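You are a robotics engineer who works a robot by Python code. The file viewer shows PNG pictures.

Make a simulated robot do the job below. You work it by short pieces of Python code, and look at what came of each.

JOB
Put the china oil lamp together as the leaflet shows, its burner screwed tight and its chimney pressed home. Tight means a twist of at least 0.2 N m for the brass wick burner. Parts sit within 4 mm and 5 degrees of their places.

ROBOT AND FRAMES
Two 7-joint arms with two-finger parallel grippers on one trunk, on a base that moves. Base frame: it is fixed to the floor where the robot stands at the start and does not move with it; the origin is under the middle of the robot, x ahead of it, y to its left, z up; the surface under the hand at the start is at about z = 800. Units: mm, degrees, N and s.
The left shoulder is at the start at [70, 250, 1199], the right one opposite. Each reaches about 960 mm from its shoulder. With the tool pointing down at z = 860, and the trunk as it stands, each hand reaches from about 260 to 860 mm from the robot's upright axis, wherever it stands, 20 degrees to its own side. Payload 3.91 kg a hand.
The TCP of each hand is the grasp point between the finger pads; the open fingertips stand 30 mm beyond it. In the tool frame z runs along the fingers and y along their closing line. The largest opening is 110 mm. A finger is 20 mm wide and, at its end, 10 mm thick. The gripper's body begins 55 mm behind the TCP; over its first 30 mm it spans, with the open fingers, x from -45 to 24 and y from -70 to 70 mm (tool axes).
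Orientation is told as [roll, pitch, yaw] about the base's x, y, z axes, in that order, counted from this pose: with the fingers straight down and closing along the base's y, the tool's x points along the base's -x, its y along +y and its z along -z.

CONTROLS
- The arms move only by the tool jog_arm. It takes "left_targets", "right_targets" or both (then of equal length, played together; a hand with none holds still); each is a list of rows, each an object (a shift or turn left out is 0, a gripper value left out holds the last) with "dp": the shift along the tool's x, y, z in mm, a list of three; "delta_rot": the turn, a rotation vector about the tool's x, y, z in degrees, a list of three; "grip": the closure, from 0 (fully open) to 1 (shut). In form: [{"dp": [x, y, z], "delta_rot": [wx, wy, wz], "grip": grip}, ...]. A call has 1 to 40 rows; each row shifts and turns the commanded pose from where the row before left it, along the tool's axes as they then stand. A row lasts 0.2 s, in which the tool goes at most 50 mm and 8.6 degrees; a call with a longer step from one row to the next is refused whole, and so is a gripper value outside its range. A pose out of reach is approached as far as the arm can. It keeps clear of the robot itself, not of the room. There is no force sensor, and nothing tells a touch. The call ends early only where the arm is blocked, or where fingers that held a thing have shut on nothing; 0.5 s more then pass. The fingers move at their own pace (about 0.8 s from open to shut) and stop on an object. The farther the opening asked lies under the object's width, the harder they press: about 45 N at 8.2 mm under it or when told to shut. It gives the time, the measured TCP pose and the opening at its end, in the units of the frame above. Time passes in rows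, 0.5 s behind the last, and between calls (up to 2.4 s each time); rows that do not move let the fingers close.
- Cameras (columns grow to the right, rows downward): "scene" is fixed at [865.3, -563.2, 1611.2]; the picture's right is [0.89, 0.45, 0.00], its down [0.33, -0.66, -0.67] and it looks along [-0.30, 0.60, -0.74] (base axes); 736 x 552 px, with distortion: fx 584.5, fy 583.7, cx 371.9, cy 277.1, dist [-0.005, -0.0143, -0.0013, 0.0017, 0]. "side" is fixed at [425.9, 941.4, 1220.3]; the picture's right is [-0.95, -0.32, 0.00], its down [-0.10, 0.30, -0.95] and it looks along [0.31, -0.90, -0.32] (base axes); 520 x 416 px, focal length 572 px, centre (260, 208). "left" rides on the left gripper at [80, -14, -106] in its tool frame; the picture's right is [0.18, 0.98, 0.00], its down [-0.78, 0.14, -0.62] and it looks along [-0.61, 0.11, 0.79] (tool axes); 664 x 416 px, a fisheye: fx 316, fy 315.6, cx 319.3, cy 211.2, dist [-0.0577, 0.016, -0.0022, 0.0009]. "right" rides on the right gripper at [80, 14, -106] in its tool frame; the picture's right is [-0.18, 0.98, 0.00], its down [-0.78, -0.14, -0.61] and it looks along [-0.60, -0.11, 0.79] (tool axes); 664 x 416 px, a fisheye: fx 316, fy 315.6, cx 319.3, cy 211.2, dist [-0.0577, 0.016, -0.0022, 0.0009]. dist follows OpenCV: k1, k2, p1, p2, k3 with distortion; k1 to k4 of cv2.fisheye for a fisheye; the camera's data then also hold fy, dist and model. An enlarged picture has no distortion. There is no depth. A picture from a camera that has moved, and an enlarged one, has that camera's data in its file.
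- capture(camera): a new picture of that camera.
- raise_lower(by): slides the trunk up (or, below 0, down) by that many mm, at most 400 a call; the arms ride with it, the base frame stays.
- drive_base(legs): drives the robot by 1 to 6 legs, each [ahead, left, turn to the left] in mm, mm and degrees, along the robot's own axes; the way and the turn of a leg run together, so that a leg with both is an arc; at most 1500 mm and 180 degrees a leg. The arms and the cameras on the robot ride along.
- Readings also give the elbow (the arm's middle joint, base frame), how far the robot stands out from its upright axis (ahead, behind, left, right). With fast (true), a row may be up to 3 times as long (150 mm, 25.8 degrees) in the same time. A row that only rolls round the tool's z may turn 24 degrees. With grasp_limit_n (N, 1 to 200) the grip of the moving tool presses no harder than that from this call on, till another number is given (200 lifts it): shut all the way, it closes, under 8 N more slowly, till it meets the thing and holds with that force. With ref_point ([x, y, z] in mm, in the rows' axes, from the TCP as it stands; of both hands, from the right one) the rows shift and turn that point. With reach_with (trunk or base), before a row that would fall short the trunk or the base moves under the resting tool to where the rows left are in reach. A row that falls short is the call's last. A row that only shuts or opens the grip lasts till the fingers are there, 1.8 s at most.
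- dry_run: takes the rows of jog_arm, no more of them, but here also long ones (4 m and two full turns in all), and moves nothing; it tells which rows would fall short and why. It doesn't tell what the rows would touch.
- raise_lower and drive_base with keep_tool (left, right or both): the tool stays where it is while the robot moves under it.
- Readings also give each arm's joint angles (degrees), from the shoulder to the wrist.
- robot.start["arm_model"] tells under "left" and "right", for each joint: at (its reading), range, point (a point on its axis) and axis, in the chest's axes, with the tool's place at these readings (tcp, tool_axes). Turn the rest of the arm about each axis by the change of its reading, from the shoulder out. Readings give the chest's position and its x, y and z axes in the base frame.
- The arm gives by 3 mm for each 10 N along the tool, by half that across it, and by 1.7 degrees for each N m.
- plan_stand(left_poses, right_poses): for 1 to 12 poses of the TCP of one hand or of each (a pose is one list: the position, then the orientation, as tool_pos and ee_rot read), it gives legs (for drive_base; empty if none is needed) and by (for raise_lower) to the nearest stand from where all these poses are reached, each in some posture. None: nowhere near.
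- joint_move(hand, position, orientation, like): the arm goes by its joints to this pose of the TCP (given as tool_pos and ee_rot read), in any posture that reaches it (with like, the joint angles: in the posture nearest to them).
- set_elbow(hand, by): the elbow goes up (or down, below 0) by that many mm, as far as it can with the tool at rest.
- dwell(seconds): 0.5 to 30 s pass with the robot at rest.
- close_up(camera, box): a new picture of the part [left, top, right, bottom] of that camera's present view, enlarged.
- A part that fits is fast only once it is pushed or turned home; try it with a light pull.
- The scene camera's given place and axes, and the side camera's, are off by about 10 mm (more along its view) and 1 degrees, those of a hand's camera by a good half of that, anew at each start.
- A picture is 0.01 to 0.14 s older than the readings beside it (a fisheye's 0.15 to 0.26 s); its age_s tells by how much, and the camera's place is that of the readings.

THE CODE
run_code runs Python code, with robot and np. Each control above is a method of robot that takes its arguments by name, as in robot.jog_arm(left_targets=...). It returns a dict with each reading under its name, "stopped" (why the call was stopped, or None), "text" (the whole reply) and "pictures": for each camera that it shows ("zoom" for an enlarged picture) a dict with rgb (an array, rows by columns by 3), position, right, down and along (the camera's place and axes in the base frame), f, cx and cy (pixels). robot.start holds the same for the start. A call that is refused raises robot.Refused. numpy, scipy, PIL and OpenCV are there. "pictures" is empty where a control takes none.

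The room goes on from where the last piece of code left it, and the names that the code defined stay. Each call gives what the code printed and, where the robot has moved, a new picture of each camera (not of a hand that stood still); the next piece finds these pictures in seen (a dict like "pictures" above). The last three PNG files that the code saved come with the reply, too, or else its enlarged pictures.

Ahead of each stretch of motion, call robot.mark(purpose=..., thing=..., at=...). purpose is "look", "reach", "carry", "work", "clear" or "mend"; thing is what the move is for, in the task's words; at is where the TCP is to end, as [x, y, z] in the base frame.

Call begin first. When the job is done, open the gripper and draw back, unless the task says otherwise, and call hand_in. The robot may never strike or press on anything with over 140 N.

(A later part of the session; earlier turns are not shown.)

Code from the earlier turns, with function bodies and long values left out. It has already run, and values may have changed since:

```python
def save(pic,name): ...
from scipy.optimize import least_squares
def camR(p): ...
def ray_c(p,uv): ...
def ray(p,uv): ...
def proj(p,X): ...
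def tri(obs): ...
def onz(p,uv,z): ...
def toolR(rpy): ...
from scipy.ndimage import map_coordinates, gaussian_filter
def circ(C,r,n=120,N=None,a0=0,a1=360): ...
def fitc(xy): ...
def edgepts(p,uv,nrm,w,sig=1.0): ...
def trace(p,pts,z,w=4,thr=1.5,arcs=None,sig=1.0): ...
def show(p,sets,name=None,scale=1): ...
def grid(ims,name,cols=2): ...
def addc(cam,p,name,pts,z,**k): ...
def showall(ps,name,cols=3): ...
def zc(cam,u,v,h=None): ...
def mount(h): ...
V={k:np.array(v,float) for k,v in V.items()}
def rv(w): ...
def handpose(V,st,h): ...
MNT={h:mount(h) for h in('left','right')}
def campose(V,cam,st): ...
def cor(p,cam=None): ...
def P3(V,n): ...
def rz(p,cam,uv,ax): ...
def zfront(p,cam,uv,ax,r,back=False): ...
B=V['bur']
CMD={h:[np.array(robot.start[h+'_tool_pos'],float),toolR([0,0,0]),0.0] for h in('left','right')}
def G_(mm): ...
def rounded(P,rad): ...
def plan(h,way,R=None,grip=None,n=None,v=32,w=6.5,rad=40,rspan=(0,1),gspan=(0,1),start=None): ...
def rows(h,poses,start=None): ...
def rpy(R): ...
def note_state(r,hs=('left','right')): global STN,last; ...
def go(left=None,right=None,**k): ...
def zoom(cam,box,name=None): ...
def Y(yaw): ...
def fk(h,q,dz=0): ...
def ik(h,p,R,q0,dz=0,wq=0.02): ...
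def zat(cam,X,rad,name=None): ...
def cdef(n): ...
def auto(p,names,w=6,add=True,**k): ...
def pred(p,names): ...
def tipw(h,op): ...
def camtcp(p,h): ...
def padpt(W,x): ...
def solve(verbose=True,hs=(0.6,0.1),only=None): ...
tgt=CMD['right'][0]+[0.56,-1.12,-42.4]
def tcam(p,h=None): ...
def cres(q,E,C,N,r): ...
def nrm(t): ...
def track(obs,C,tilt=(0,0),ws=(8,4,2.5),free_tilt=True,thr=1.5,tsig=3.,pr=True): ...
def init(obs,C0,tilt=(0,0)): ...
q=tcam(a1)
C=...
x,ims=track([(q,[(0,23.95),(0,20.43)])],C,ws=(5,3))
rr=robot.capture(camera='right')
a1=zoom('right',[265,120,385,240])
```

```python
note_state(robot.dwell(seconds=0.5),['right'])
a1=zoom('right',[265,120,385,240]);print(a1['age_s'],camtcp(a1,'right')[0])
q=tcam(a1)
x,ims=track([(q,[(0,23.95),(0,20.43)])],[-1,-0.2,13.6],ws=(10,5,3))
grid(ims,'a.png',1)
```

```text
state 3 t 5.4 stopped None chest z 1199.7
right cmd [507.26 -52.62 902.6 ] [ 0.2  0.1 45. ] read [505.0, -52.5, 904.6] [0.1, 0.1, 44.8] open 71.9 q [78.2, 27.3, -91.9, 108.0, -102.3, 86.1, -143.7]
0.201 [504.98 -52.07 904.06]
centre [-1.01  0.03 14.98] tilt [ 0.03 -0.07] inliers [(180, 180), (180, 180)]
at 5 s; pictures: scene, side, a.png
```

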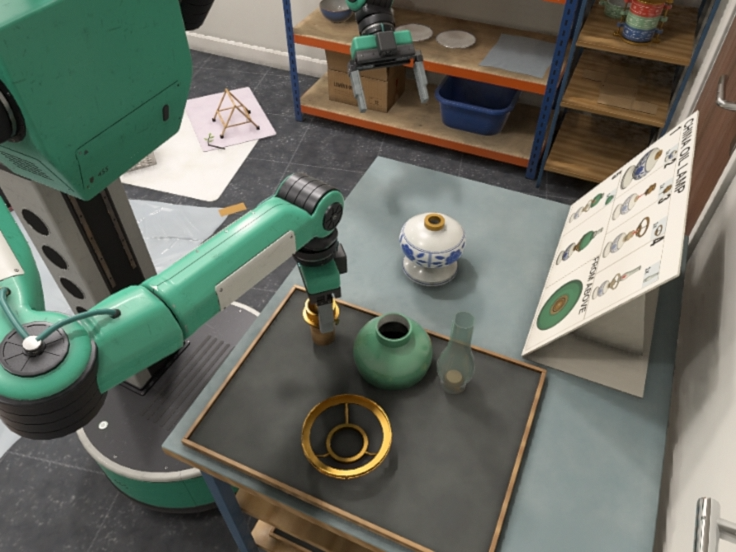

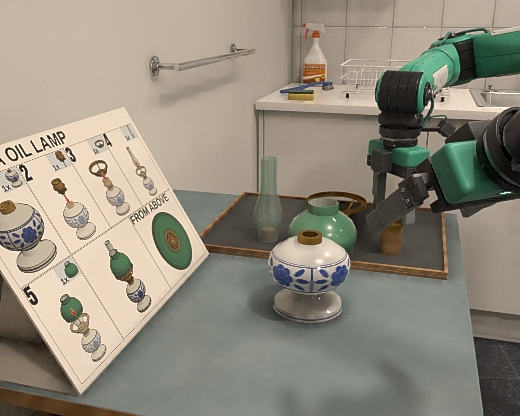

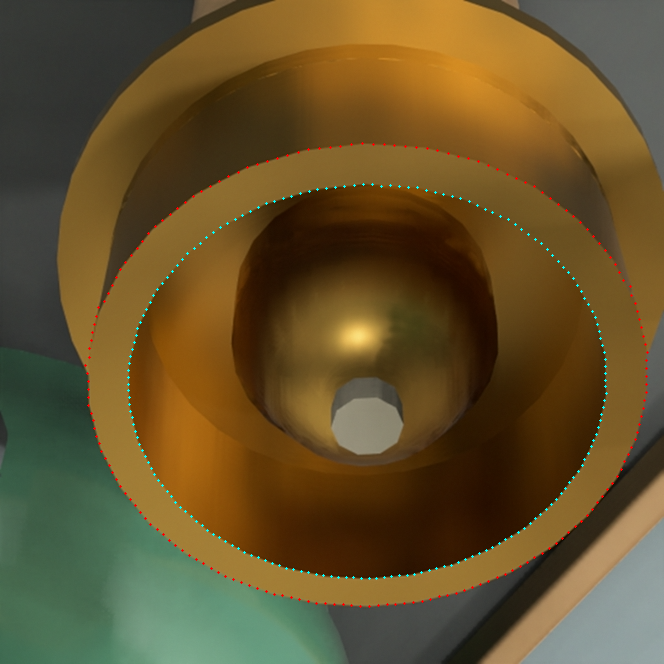

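```python
def hold(poses,n=2): return list(poses)+[poses[-1]]*n
p,R,g=CMD['right'];p2=p+R@[-1.0,0,1.5]
robot.mark(purpose='reach',thing='brass wick burner',at=[506,-52.5,904])
r=go(right=[(p2,R,g),(p2,R,1.0),(p2,R,1.0)],grasp_limit_n=40)
a1=zoom('right',[255,100,405,250]);q=tcam(a1)
x,ims=track([(q,[(0,23.95,(-60,60),(120,240)),(0,20.43)])],[0,0,13.6],ws=(10,5,3))
grid(ims,'a.png',1)
```

```text
state 4 t 6.8 stopped None chest z 1199.7
right cmd [507.96 -51.91 901.1 ] [ 0.2  0.1 45. ] read [505.8, -51.3, 903.2] [0.1, 0.4, 44.9] open 46.1 q [78.0, 27.0, -92.1, 107.5, -102.3, 86.2, -143.9]
centre [-0.29 -0.2  12.8 ] tilt [ 0.04 -0.05] inliers [(121, 121), (179, 179)]
at 7 s; pictures: scene, right, side, a.png
```

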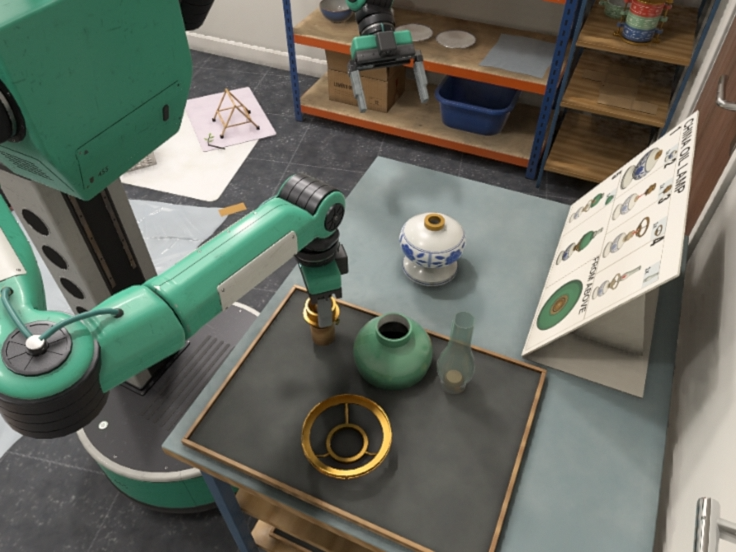

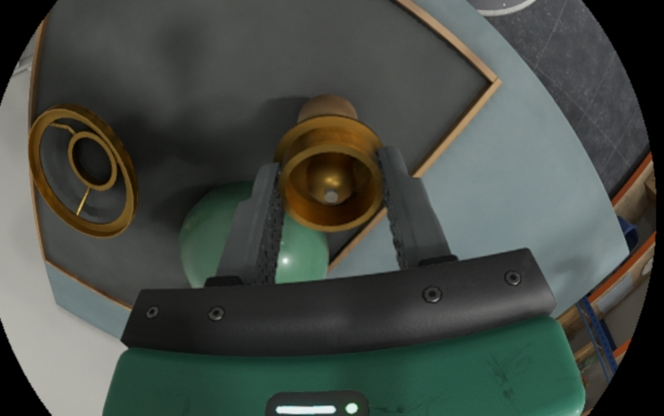

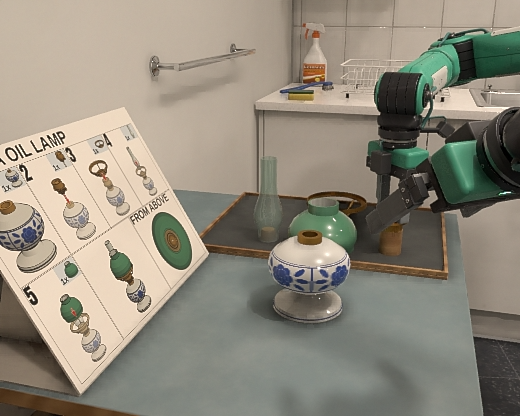

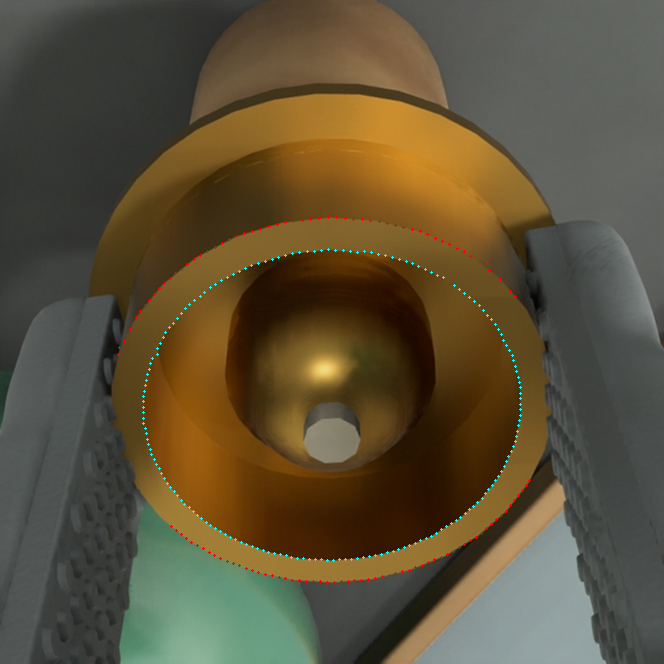

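```python
F=V['font'].copy();ZC=V['zcol'][0]
p,R,g=CMD['right'];off=np.array([2.0,0.3,-2.0])
tgt=np.r_[F,1026]+off
pr=hold(plan('right',[p+[0,0,140],tgt+[0,0,17],tgt],toolR([0.2,0.1,45]),rad=[75,17],v=30))
t=robot.dry_run(right_targets=rows('right',pr))['text'];print(len(pr),t)
if 'every row' in t:
    robot.mark(purpose='carry',thing='brass wick burner',at=[600,185.5,978])
    r=go(right=pr)
    b1=zat('side',[*F,965],60);b2=zat('scene',[*F,965],60);b3=zat('left',[*F,965],62);a1=zoom('right',[255,70,405,250])
    grid([b1['rgb'],b2['rgb'],b3['rgb'],a1['rgb']],'a.png')
```

```text
19 every row is in reach
state 5 t 11.0 stopped None chest z 1199.0
right cmd [ 602.03  185.83 1024.  ] [ 0.2  0.1 45. ] read [600.5, 186.5, 1025.5] [0.1, 0.4, 44.9] open 46.1 q [89.5, -10.2, -86.2, 61.2, -92.2, 93.2, -153.6]
at 11 s; pictures: scene, right, side, a.png
```

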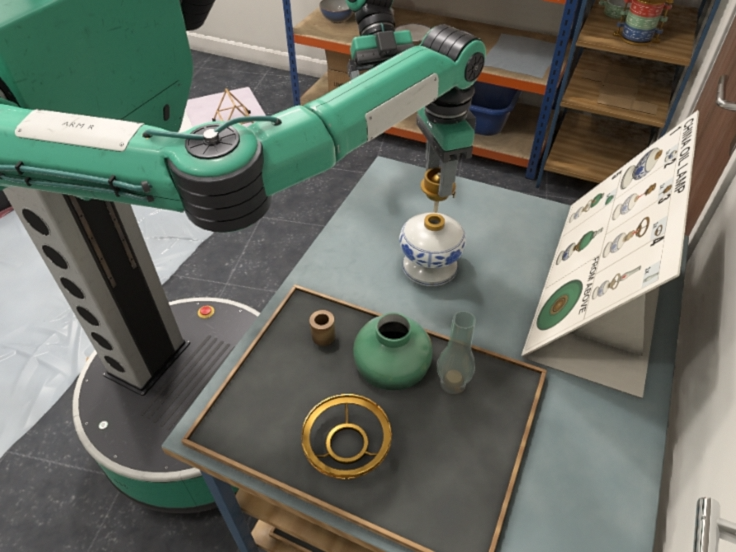

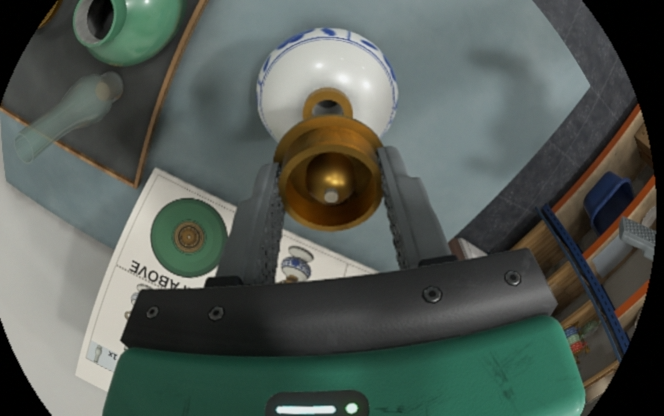

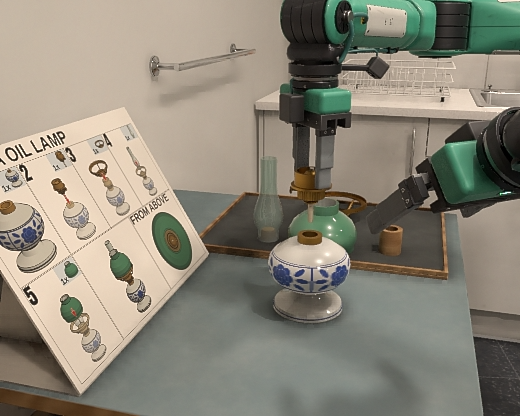

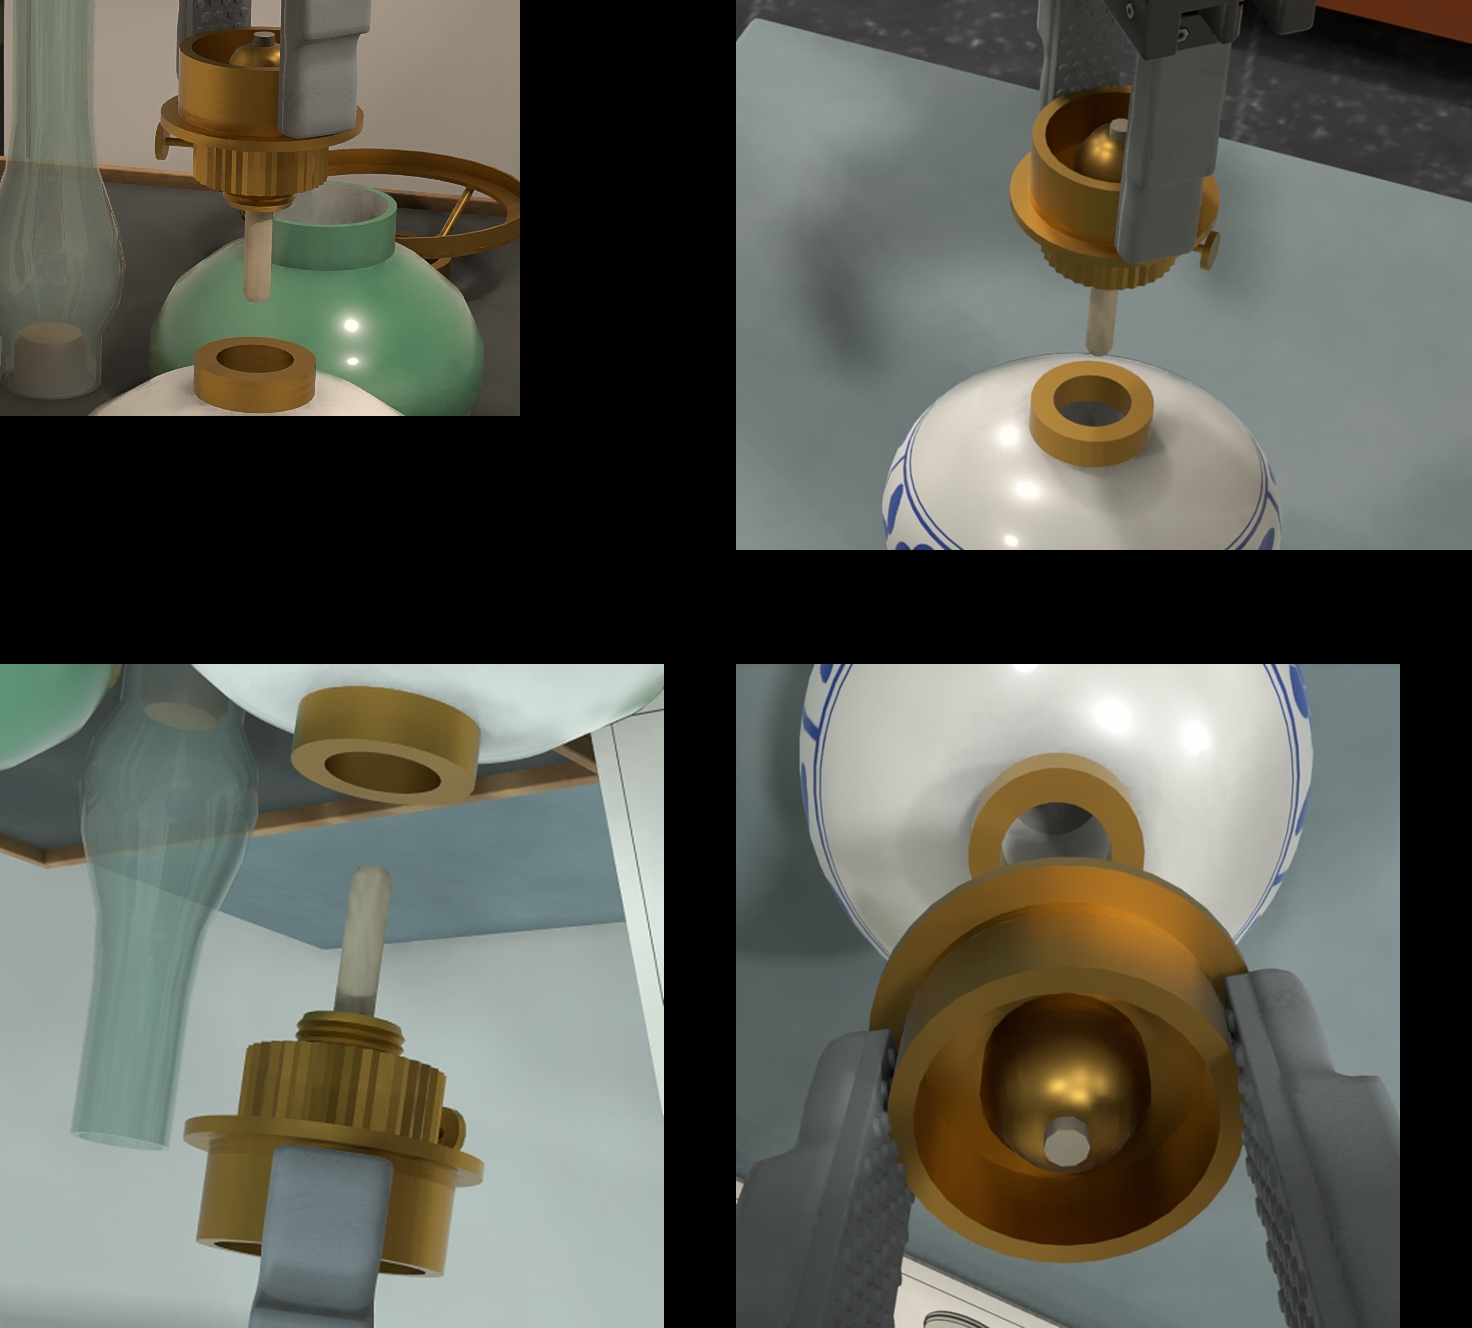

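```python
def corL(p):
    q=dict(p);q['st']=1;return cor(q,'left')
qs,qc,ql=cor(b1),cor(b2),corL(b3)
COL=[(0,17.92),(0,11.38)]
xc,im1=track([(qs,COL),(qc,COL)],[*F,ZC],free_tilt=False,ws=(4,2.5))
xl,im2=track([(ql,COL)],[*F,ZC],free_tilt=False,ws=(8,4,2.5))
def aim(q,Xseen,Xtrue):
    a=Xseen-q['position'];b=Xtrue-q['position'];a=a/np.linalg.norm(a)
    q=dict(q);q['position']=q['position']+(b-a*(a@b));return q
ql=aim(ql,xl[:3],xc[:3])
print('wick tip',tri([(qs,(257,292)),(qc,(363.5,343)),(ql,(372,217))]))
print('wick top',tri([(qs,(264.5,35)),(qc,(385,124))]))
xb,im3=track([(qs,[(0,23.95,(-100,110)),(0,20.43,(-100,110))]),(qc,[(0,23.95,(110,285)),(0,20.43,(110,285))])],[*F,1012.7],free_tilt=False,ws=(6,4,2.5))
for nm,uv in(('stub',[(296,362),(404,372)]),('flange',[(184,465),(484,506)]),('cup',[(197,575),(443,608)]),('knurl',[(245,392),(445,416)])):
    print(nm,rz(ql,'left',uv,xc[:2]) if 0 else '',end='')
    d=ray(ql,uv);o=ql['position'];t=((xc[:2]-o[:2])*d[:,:2]).sum(1)/(d[:,:2]**2).sum(1);X=o+d*t[:,None];print(' mid',X.mean(0),'r',np.linalg.norm(X[0]-X[1])/2)
def zf(q,uv,ax,r):
    d=ray(q,uv);o=q['position'];e=o[:2]-ax;a=(d[:,:2]**2).sum(1);b=d[:,:2]@e;c=e@e-r*r;t=(-b-np.sqrt(b*b-a*c))/a;return (o+d*t[:,None])[:,2]
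print('stub bottom',zf(ql,[(352,349)],F,9.6),'knurl bottom',zf(ql,[(347,381)],F,19.6),'flange',zf(ql,[(338,458),(337,475)],F,29))
qa=tcam(a1)
xt,im4=track([(qa,[(0,23.95,(-60,60),(120,240)),(0,20.43)])],[-.3,-.2,12.8],ws=(6,3))
xk,im5=track([(qa,[(0,17.92,(-95,95)),(0,11.38,(-95,95))])],[0,0,107],ws=(8,5,3),free_tilt=False)
grid(im3+im2+im5,'a.png')
```

```text
centre [600.   185.63 918.34] tilt [0. 0.] inliers [(165, 179), (180, 180), (172, 180), (180, 180)]
centre [599.94 186.6  917.61] tilt [0. 0.] inliers [(162, 180), (180, 180)]
wick tip (array([600.  , 186.71, 939.59]), array([0.37, 0.24, 0.25]))
wick top (array([ 599.89,  186.86, 1017.03]), array([0.12, 0.12]))
centre [ 600.23  186.35 1013.22] tilt [0. 0.] inliers [(81, 99), (88, 101), (80, 88), (88, 88)]
stub  mid [600.34 186.39 969.19] r 10.43714358399625
flange  mid [599.12 187.95 992.6 ] r 28.901644249676927
cup  mid [ 599.73  187.52 1013.06] r 23.689794502615204
knurl  mid [599.89 186.96 976.55] r 19.326041635342282
stub bottom [967.52] knurl bottom [975.49] flange [991.08 994.1 ]
centre [-0.28 -0.17 12.66] tilt [ 0.1  -0.04] inliers [(120, 121), (174, 175)]
centre [  0.29  -0.8  107.75] tilt [0. 0.] inliers [(95, 95), (91, 93)]
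at 11 s; pictures: a.png
```

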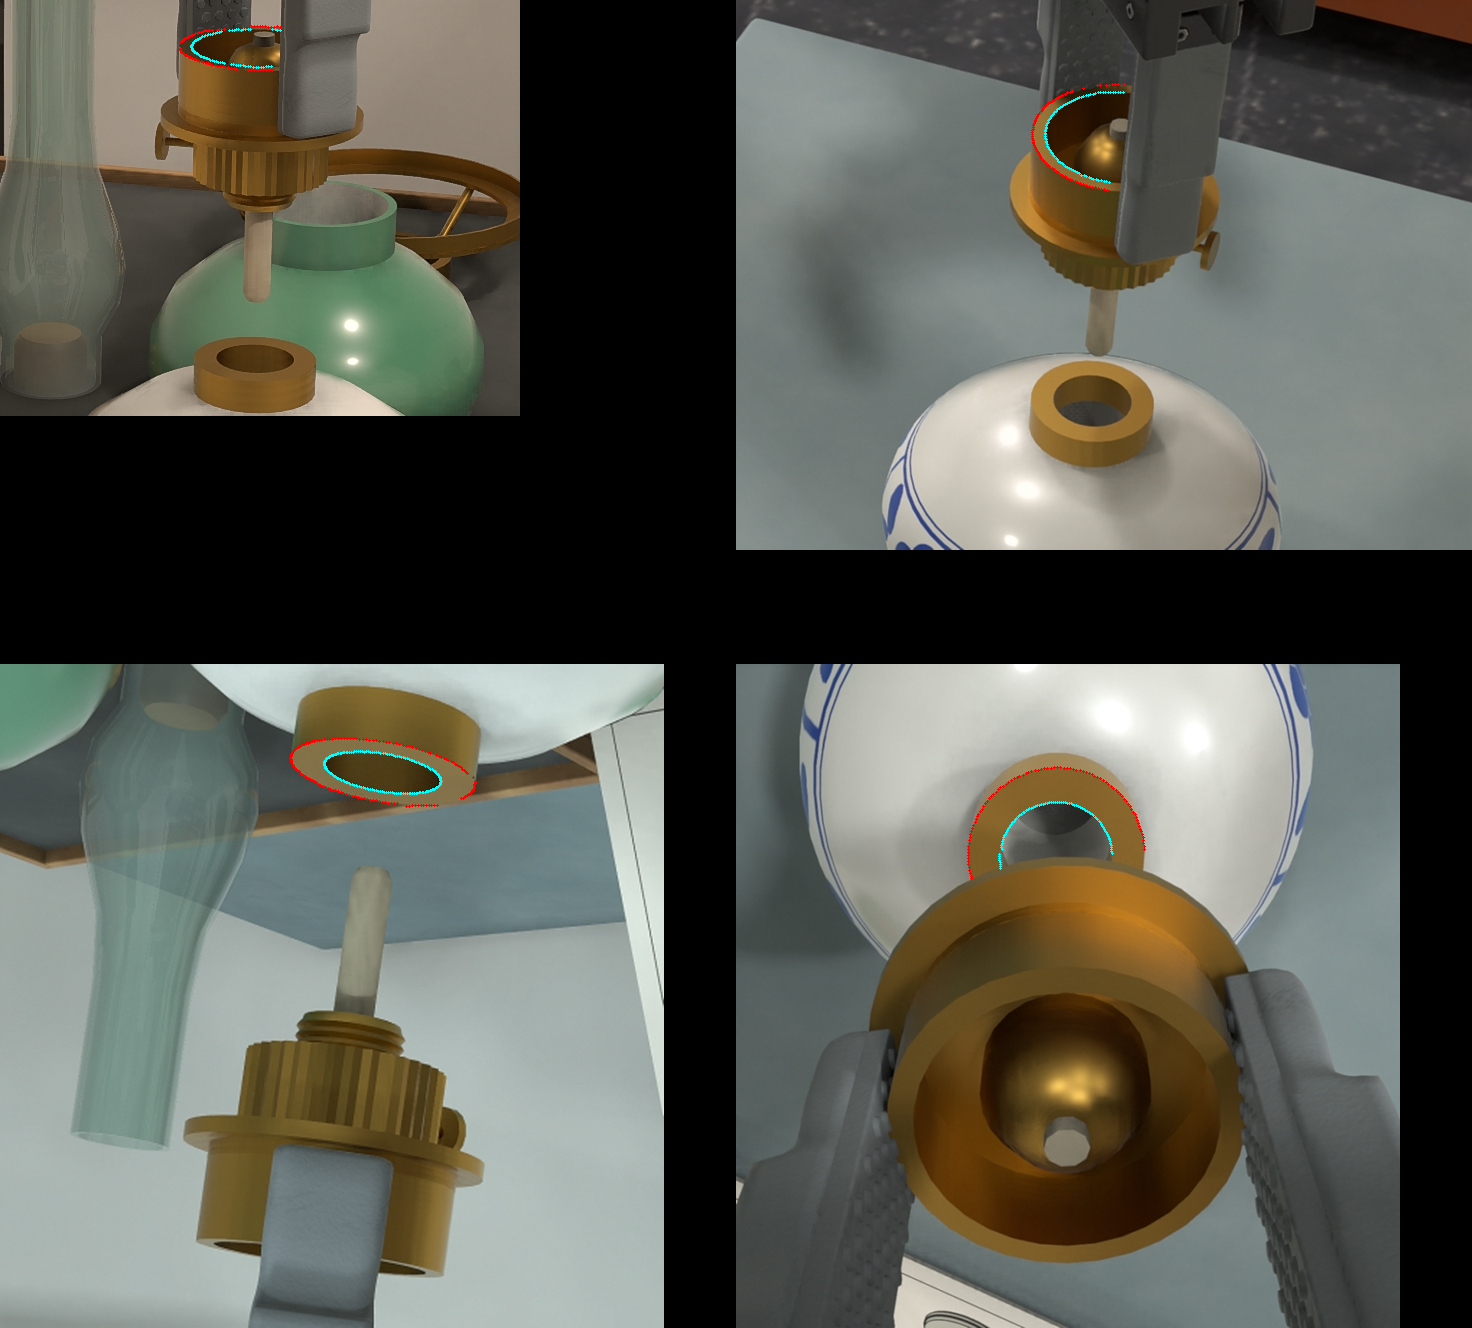

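```python
F=xc[:2].copy();ZC=xc[2]
ref_side=zoom('side',[258,238,362,322]);ref_scene=zoom('scene',[372,200,496,293])
p,R,g=CMD['right']
robot.mark(purpose='carry',thing='brass wick burner',at=[600,185.6,974])
r=go(right=hold(plan('right',[p+[0,-0.9,-20],p+[0,-0.9,-46]],n=4,rad=10)+[(p+[0,-0.9,-49],R,g),(p+[0,-0.9,-51],R,g),(p+[0,-0.9,-52.5],R,g)]))
def look_b(zr,name='a.png'):
    global b1,b2,b3,a1
    b1=zat('side',[*F,935],50);b2=zat('scene',[*F,935],60);b3=zat('left',[*F,935],40);a1=zoom('right',[255,70,405,250])
    yaw=rpy(CMD['right'][1])[2]
    xb,im=track([(cor(b1),[(0,23.95),(0,20.43)]),(cor(b2),[(0,23.95),(0,20.43)])],[*F,zr],free_tilt=False,ws=(5,3,2.5))
    xt,im4=track([(tcam(a1),[(0,23.95,(-60,60),(120,240)),(0,20.43)])],[-.3,-.2,12.7],ws=(8,5,3))
    print('gap under knurl',xb[2]-37.8-ZC)
    grid(im+[b3['rgb'][::-1,::-1]]+im4,name);return xb,xt
xb,xt=look_b(last['right_tool_pos'][2]-12.3)
```

```text
state 6 t 12.9 stopped None chest z 1199.1
right cmd [602.03 184.93 971.5 ] [ 0.2  0.1 45. ] read [599.5, 185.9, 975.5] [0.1, 0.4, 45.0] open 46.1 q [85.8, -10.1, -88.9, 61.1, -94.4, 89.6, -153.8]
centre [600.04 185.48 962.47] tilt [0. 0.] inliers [(115, 143), (115, 127), (87, 102), (96, 98)]
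centre [-0.39 -0.16 12.71] tilt [-0.15 -0.05] inliers [(121, 122), (173, 174)]
gap under knurl 6.323543640462276
at 13 s; pictures: scene, right, side, a.png
```

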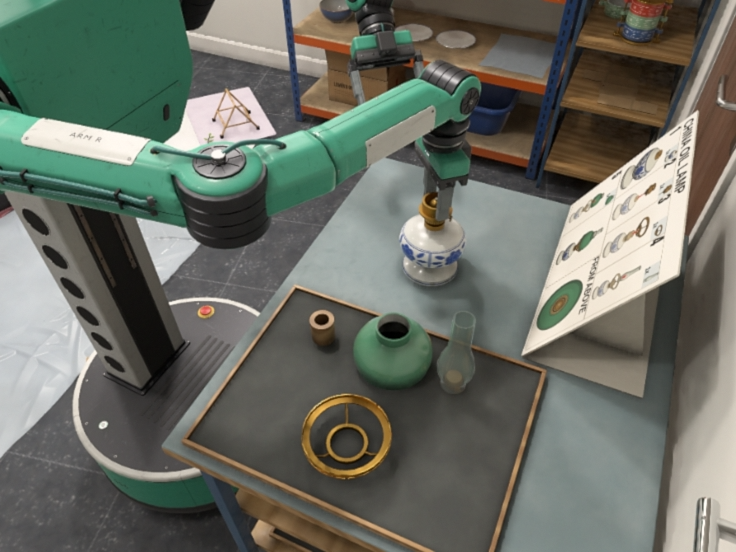

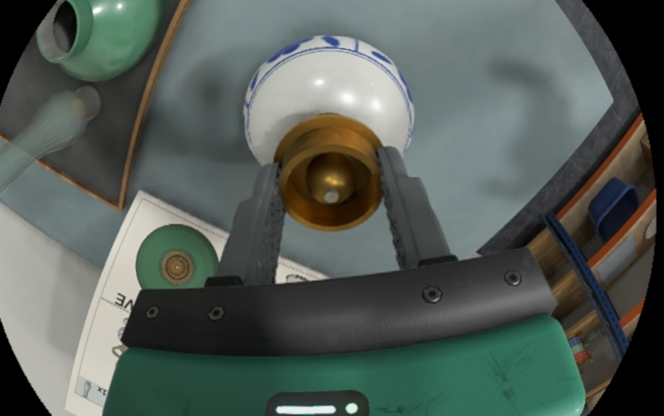

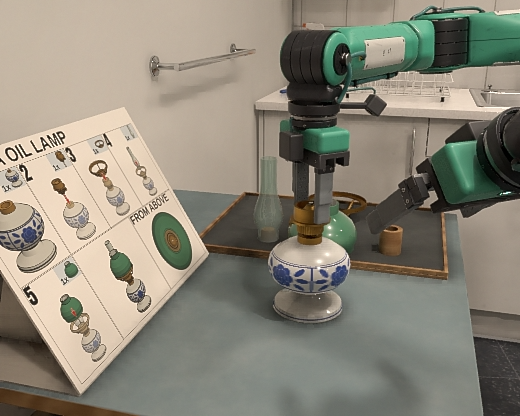

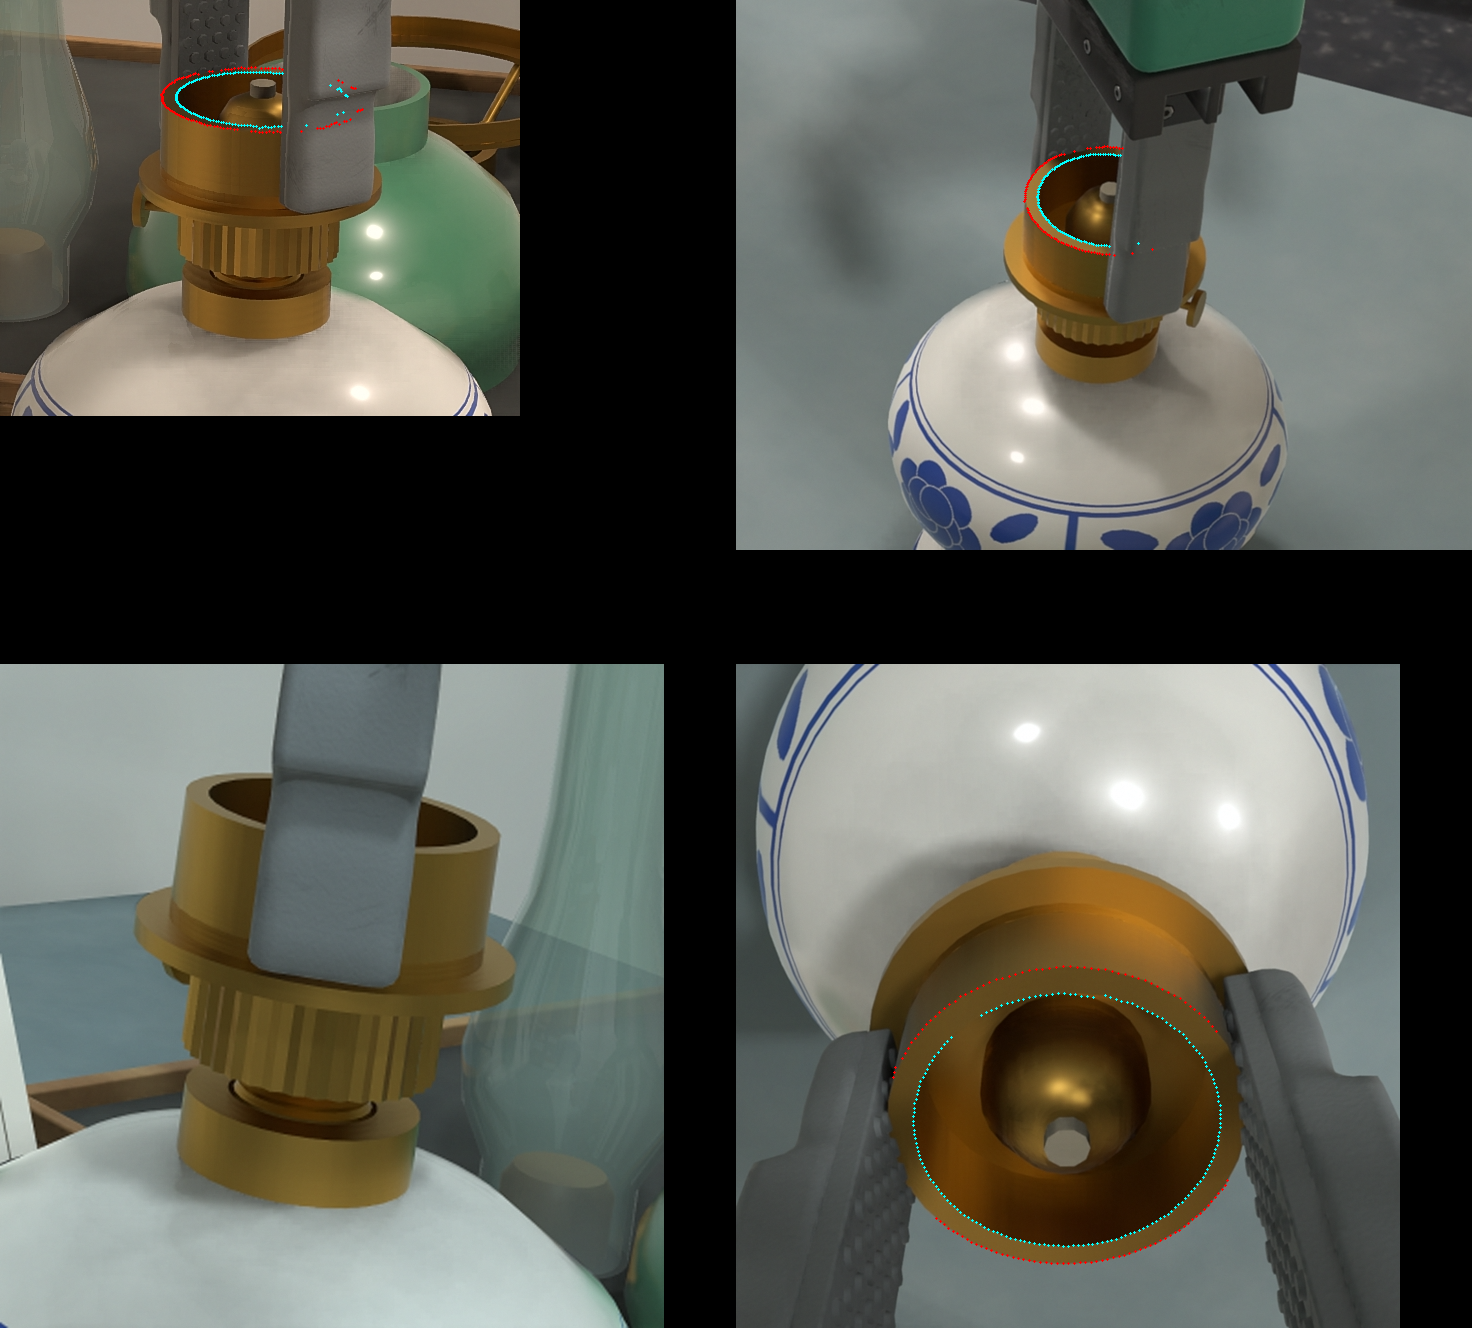

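```python
def roll(deg,dz=0,step=20,grip=None,start=None):
    p,R,g=start or CMD['right'];g=g if grip is None else grip;s=np.sign(deg);a0=min(abs(deg),8)*s
    p=p+[0,0,-dz];out=[(p,R@rv([0,0,a0]),g)]
    rest=deg-a0
    if abs(rest)>1e-6:
        tail=8*s if abs(rest)>24 else 0;n=int(np.ceil(abs(rest-tail)/step))
        out+=[(p,R@rv([0,0,a0+(rest-tail)*k/n]),g) for k in range(1,n+1)]
        if tail: out.append((p,R@rv([0,0,deg]),g))
    return out
def font_state():
    """turn and shift of the font, from its painted band in the side and scene cameras"""
    out=[]
    for cam,ref,box,az in(('side',ref_side,[258,238,362,322],103),('scene',ref_scene,[372,200,496,293],-70)):
        now=zoom(cam,box);q=cor(ref);a=np.arange(-60,60,.1)+az
        def strip(p,da=0):
            S=[]
            for z,rr in((866,59),(870,60),(874,60),(878,59.3)):
                U=proj(q,np.c_[F[0]+rr*np.cos(np.radians(a+da)),F[1]+rr*np.sin(np.radians(a+da)),0*a+z]);im=p['rgb'].astype(float)
                S.append(map_coordinates((im[...,2]-im[...,0])/(im.sum(2)+1),[U[:,1],U[:,0]],order=1))
            S=np.concatenate(S);return (S-S.mean())/S.std()
        s0=strip(ref);das=np.arange(-40,40.1,1.);c=[(s0*strip(now,d)).mean() for d in das];d0=das[np.argmax(c)]
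        das=d0+np.arange(-1,1.01,.1);c=[(s0*strip(now,d)).mean() for d in das];out.append((cam,round(das[np.argmax(c)],1),round(max(c),2)))
    print('font turn',out)
robot.mark(purpose='work',thing='brass wick burner',at=[600,185.6,972.5])
r=go(right=hold(roll(150,dz=1.5)))
xb,xt=look_b(last['right_tool_pos'][2]-12.7);font_state()
```

```text
state 7 t 15.2 stopped None chest z 1199.1
right cmd [602.03 184.93 970.  ] [  -0.22    0.01 -105.  ] read [601.0, 186.9, 974.0] [0.0, 0.4, -104.8] open 46.1 q [84.0, -10.0, -86.2, 61.4, -97.6, 90.8, -4.1]
centre [600.08 185.5  961.63] tilt [0. 0.] inliers [(131, 152), (159, 173), (121, 136), (142, 152)]
centre [-0.43 -0.16 12.76] tilt [-0.24 -0.03] inliers [(119, 122), (179, 179)]
gap under knurl 5.481441228664153
font turn [('side', np.float64(-0.1), np.float64(1.0)), ('scene', np.float64(-0.0), np.float64(1.0))]
at 15 s; pictures: scene, right, side, a.png
```

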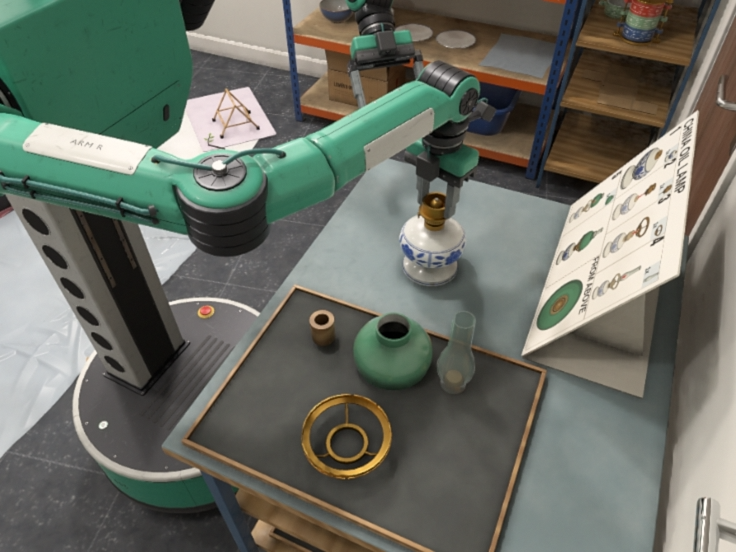

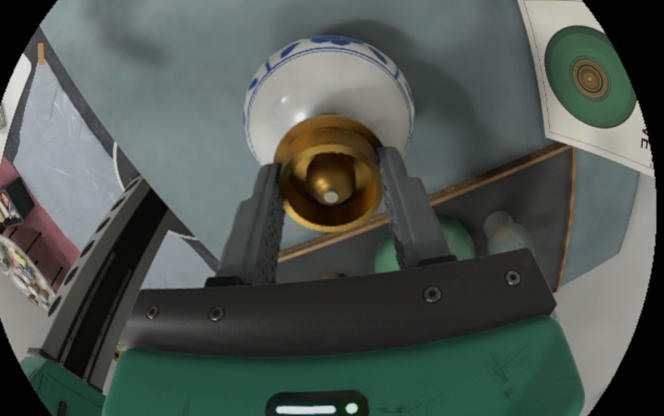

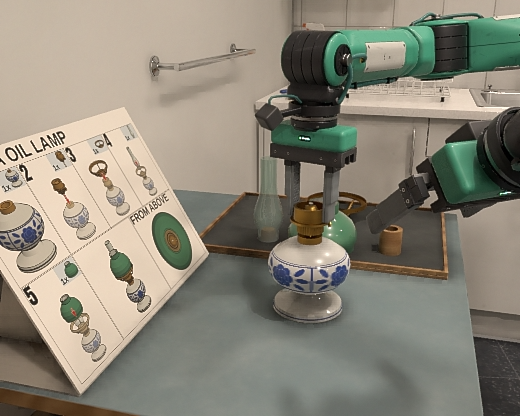

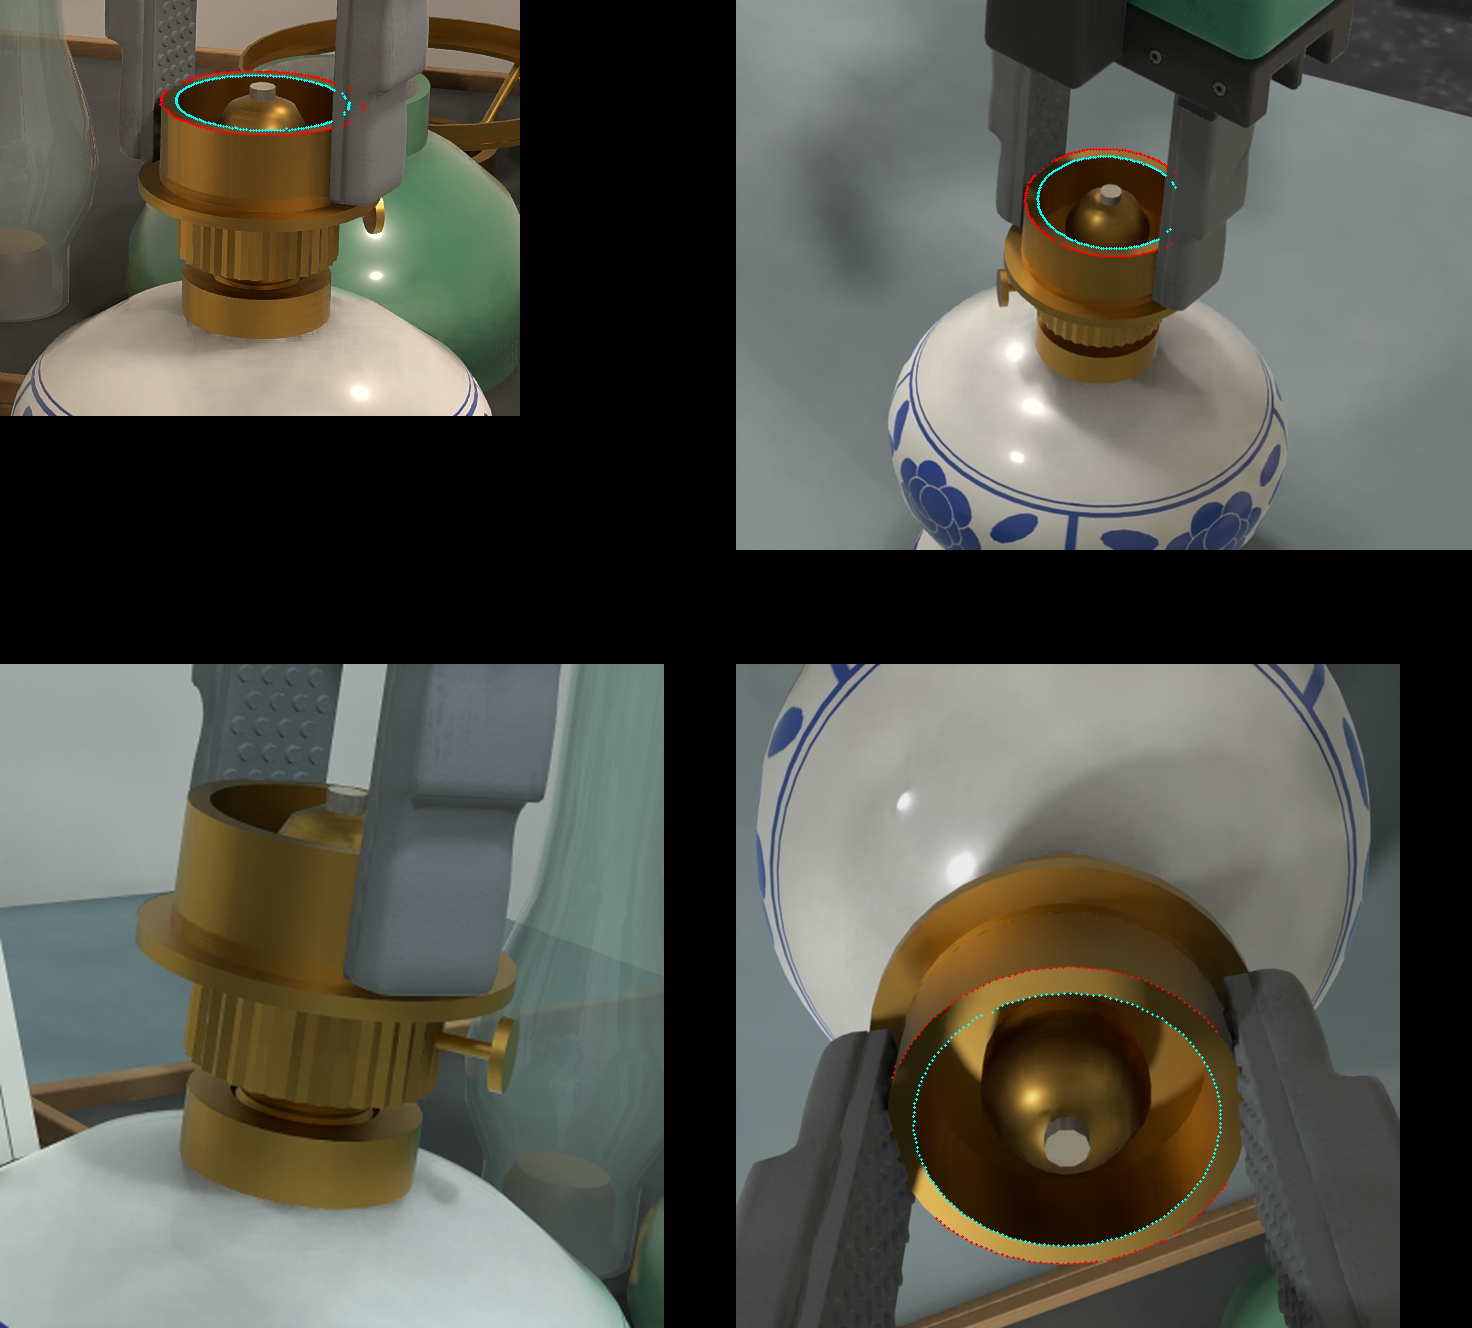

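```python
pr=hold(roll(160,dz=0.6))
t=robot.dry_run(right_targets=rows('right',pr))['text'];print(t)
if 'every row' in t:
    robot.mark(purpose='work',thing='brass wick burner',at=[600,185.6,973])
    r=go(right=pr)
    xb,xt=look_b(last['right_tool_pos'][2]-12.7);font_state()
```

```text
every row is in reach
state 8 t 17.7 stopped None chest z 1199.1
right cmd [602.03 184.93 969.4 ] [ 0.21 -0.09 95.  ] read [600.0, 186.3, 973.9] [-0.1, -0.1, 94.9] open 46.1 q [78.9, -10.7, -78.4, 61.4, -106.3, 96.3, 155.0]
centre [600.01 185.51 960.74] tilt [0. 0.] inliers [(148, 171), (180, 180), (140, 163), (180, 180)]
centre [-0.45 -0.19 12.65] tilt [0.32 0.07] inliers [(121, 122), (179, 179)]
gap under knurl 4.598551342102155
font turn [('side', np.float64(-0.1), np.float64(1.0)), ('scene', np.float64(-0.1), np.float64(1.0))]
at 18 s; pictures: scene, right, side, a.png
```

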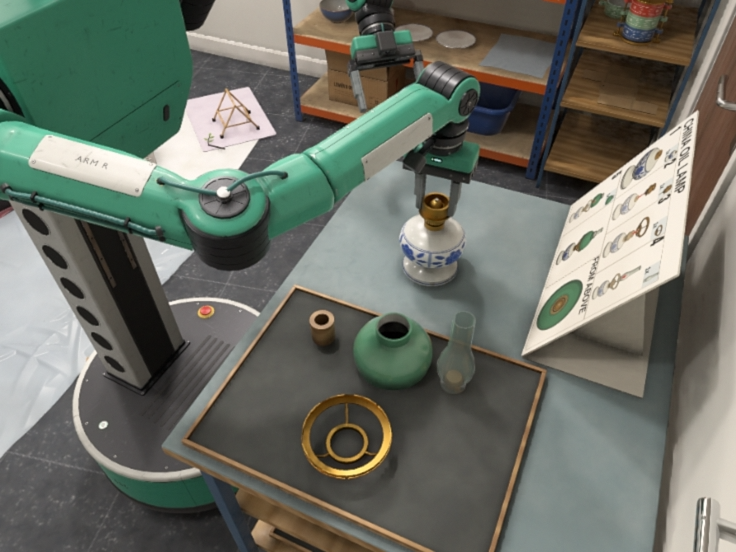

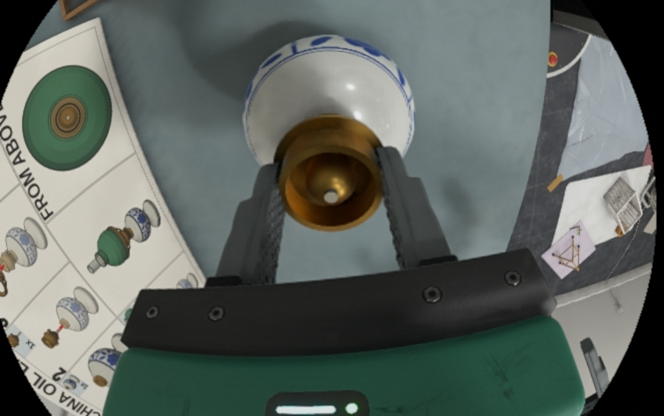

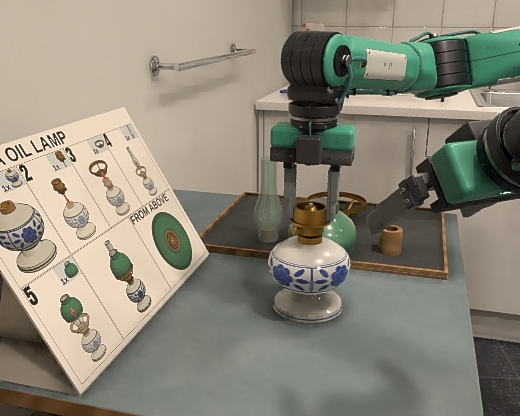

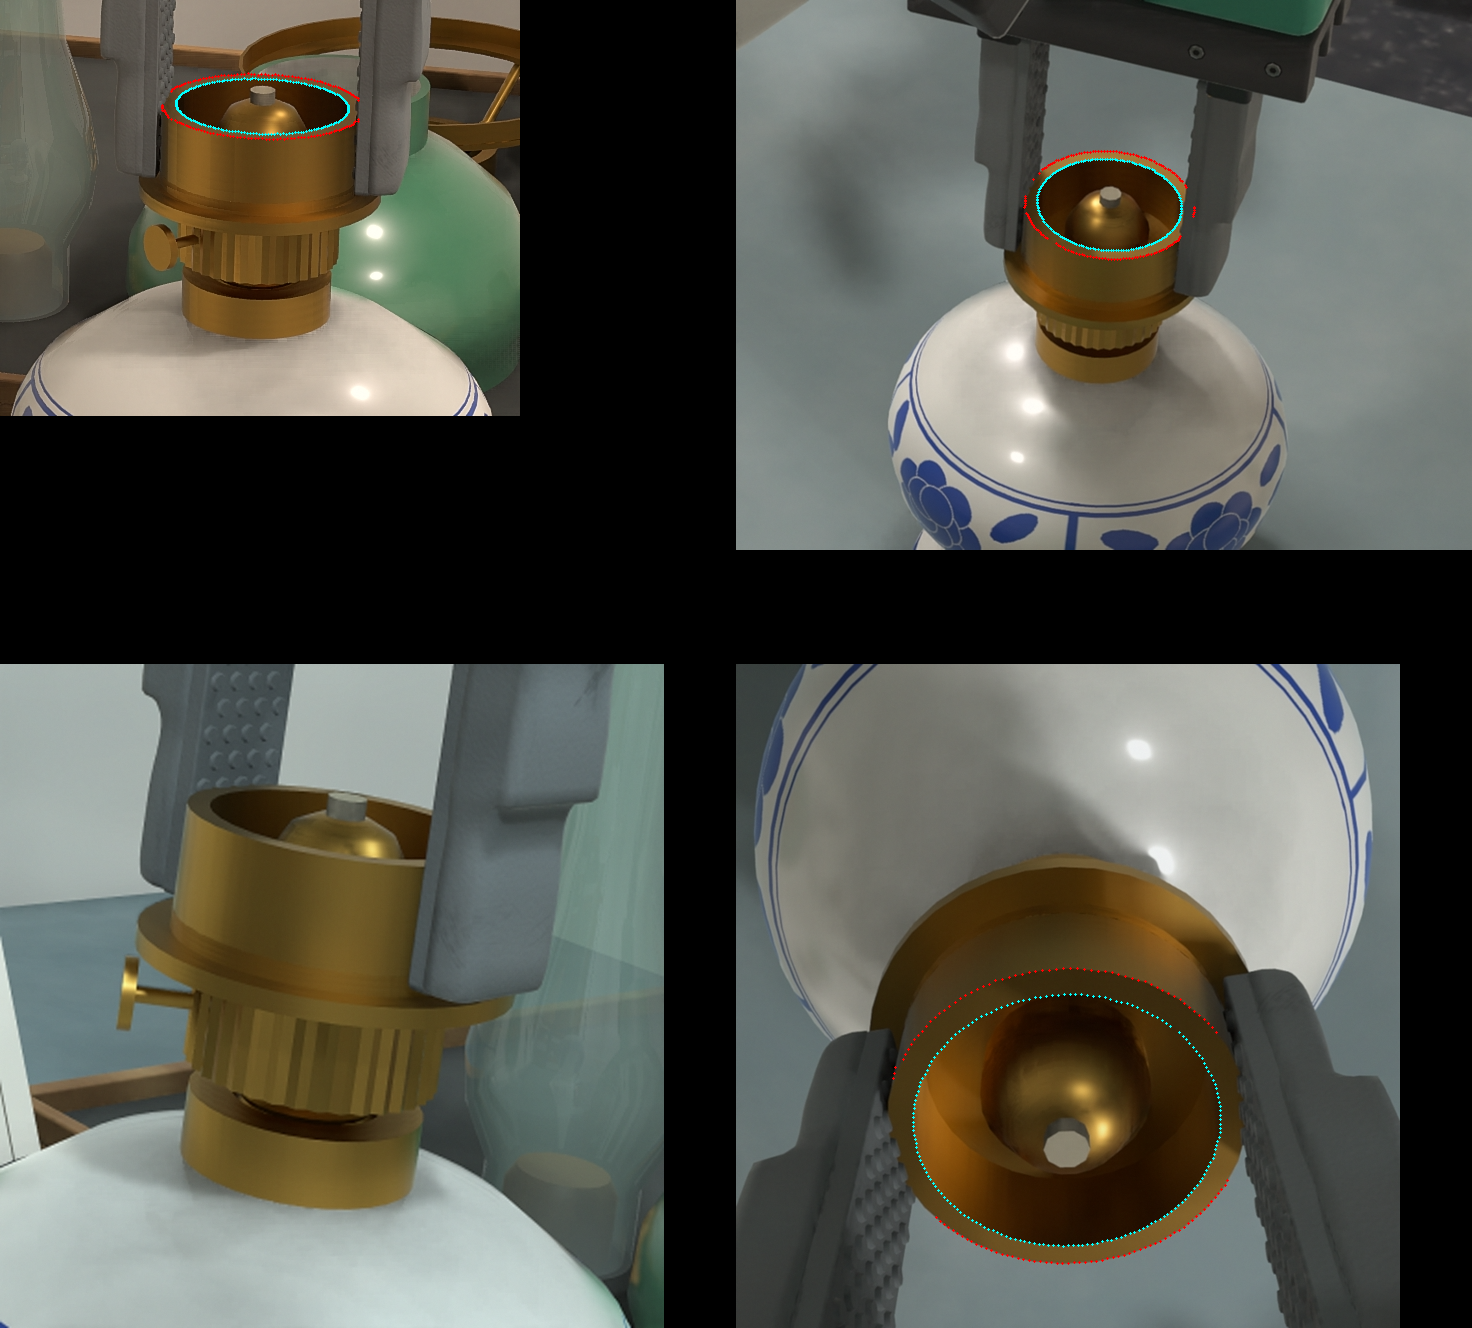

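```python
def rewind(zr,deg=310):
    p,R,g=CMD['right'];p=np.r_[p[:2],zr+10.8];go_=G_(62)
    a=[(p,R,g),(p,R,go_)]
    a+=roll(-deg,step=23,start=a[-1]);p,R,_=a[-1]
    a+=[(p,R,go_),(p,R,1.0)]
    return a
robot.mark(purpose='work',thing='brass wick burner',at=[600,185.6,971.7])
r=go(right=rewind(xb[2]))
a1=zoom('right',[255,70,405,250])
xt,im4=track([(tcam(a1),[(0,23.95,(-60,60),(120,240)),(0,20.43)])],[-.3,-.2,12.7],ws=(8,5,3))
if not r['stopped'] and 45<r['right_opening']<47.5 and np.linalg.norm(xt[:2])<1.2:
    r=go(right=hold(roll(310,dz=3.0,step=22)))
    xb,xt=look_b(xb[2]-1.72);font_state()
```

```text
state 9 t 22.4 stopped None chest z 1196.2
right cmd [602.03 184.93 971.54] [ 0.2  0.1 45. ] read [599.8, 186.6, 972.5] [0.3, 0.3, 45.2] open 46.7 q [86.4, -10.1, -90.0, 61.1, -93.2, 88.8, -154.0]
centre [-0.43 -0.12 12.06] tilt [-0.03 -0.12] inliers [(122, 122), (172, 174)]
state 10 t 26.1 stopped None chest z 1198.0
right cmd [602.03 184.93 968.54] [ 0.21 -0.09 95.  ] read [599.1, 184.6, 970.3] [0.1, 0.0, 94.7] open 47.0 q [79.1, -10.7, -79.0, 61.3, -105.8, 95.9, 155.1]
centre [600.05 185.51 959.02] tilt [0. 0.] inliers [(158, 180), (180, 180), (141, 166), (180, 180)]
centre [-0.38 -0.19 11.92] tilt [ 0.27 -0.05] inliers [(121, 122), (180, 180)]
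gap under knurl 2.875349425329091
font turn [('side', np.float64(-0.1), np.float64(1.0)), ('scene', np.float64(-0.1), np.float64(1.0))]
at 26 s; pictures: scene, side, a.png
```

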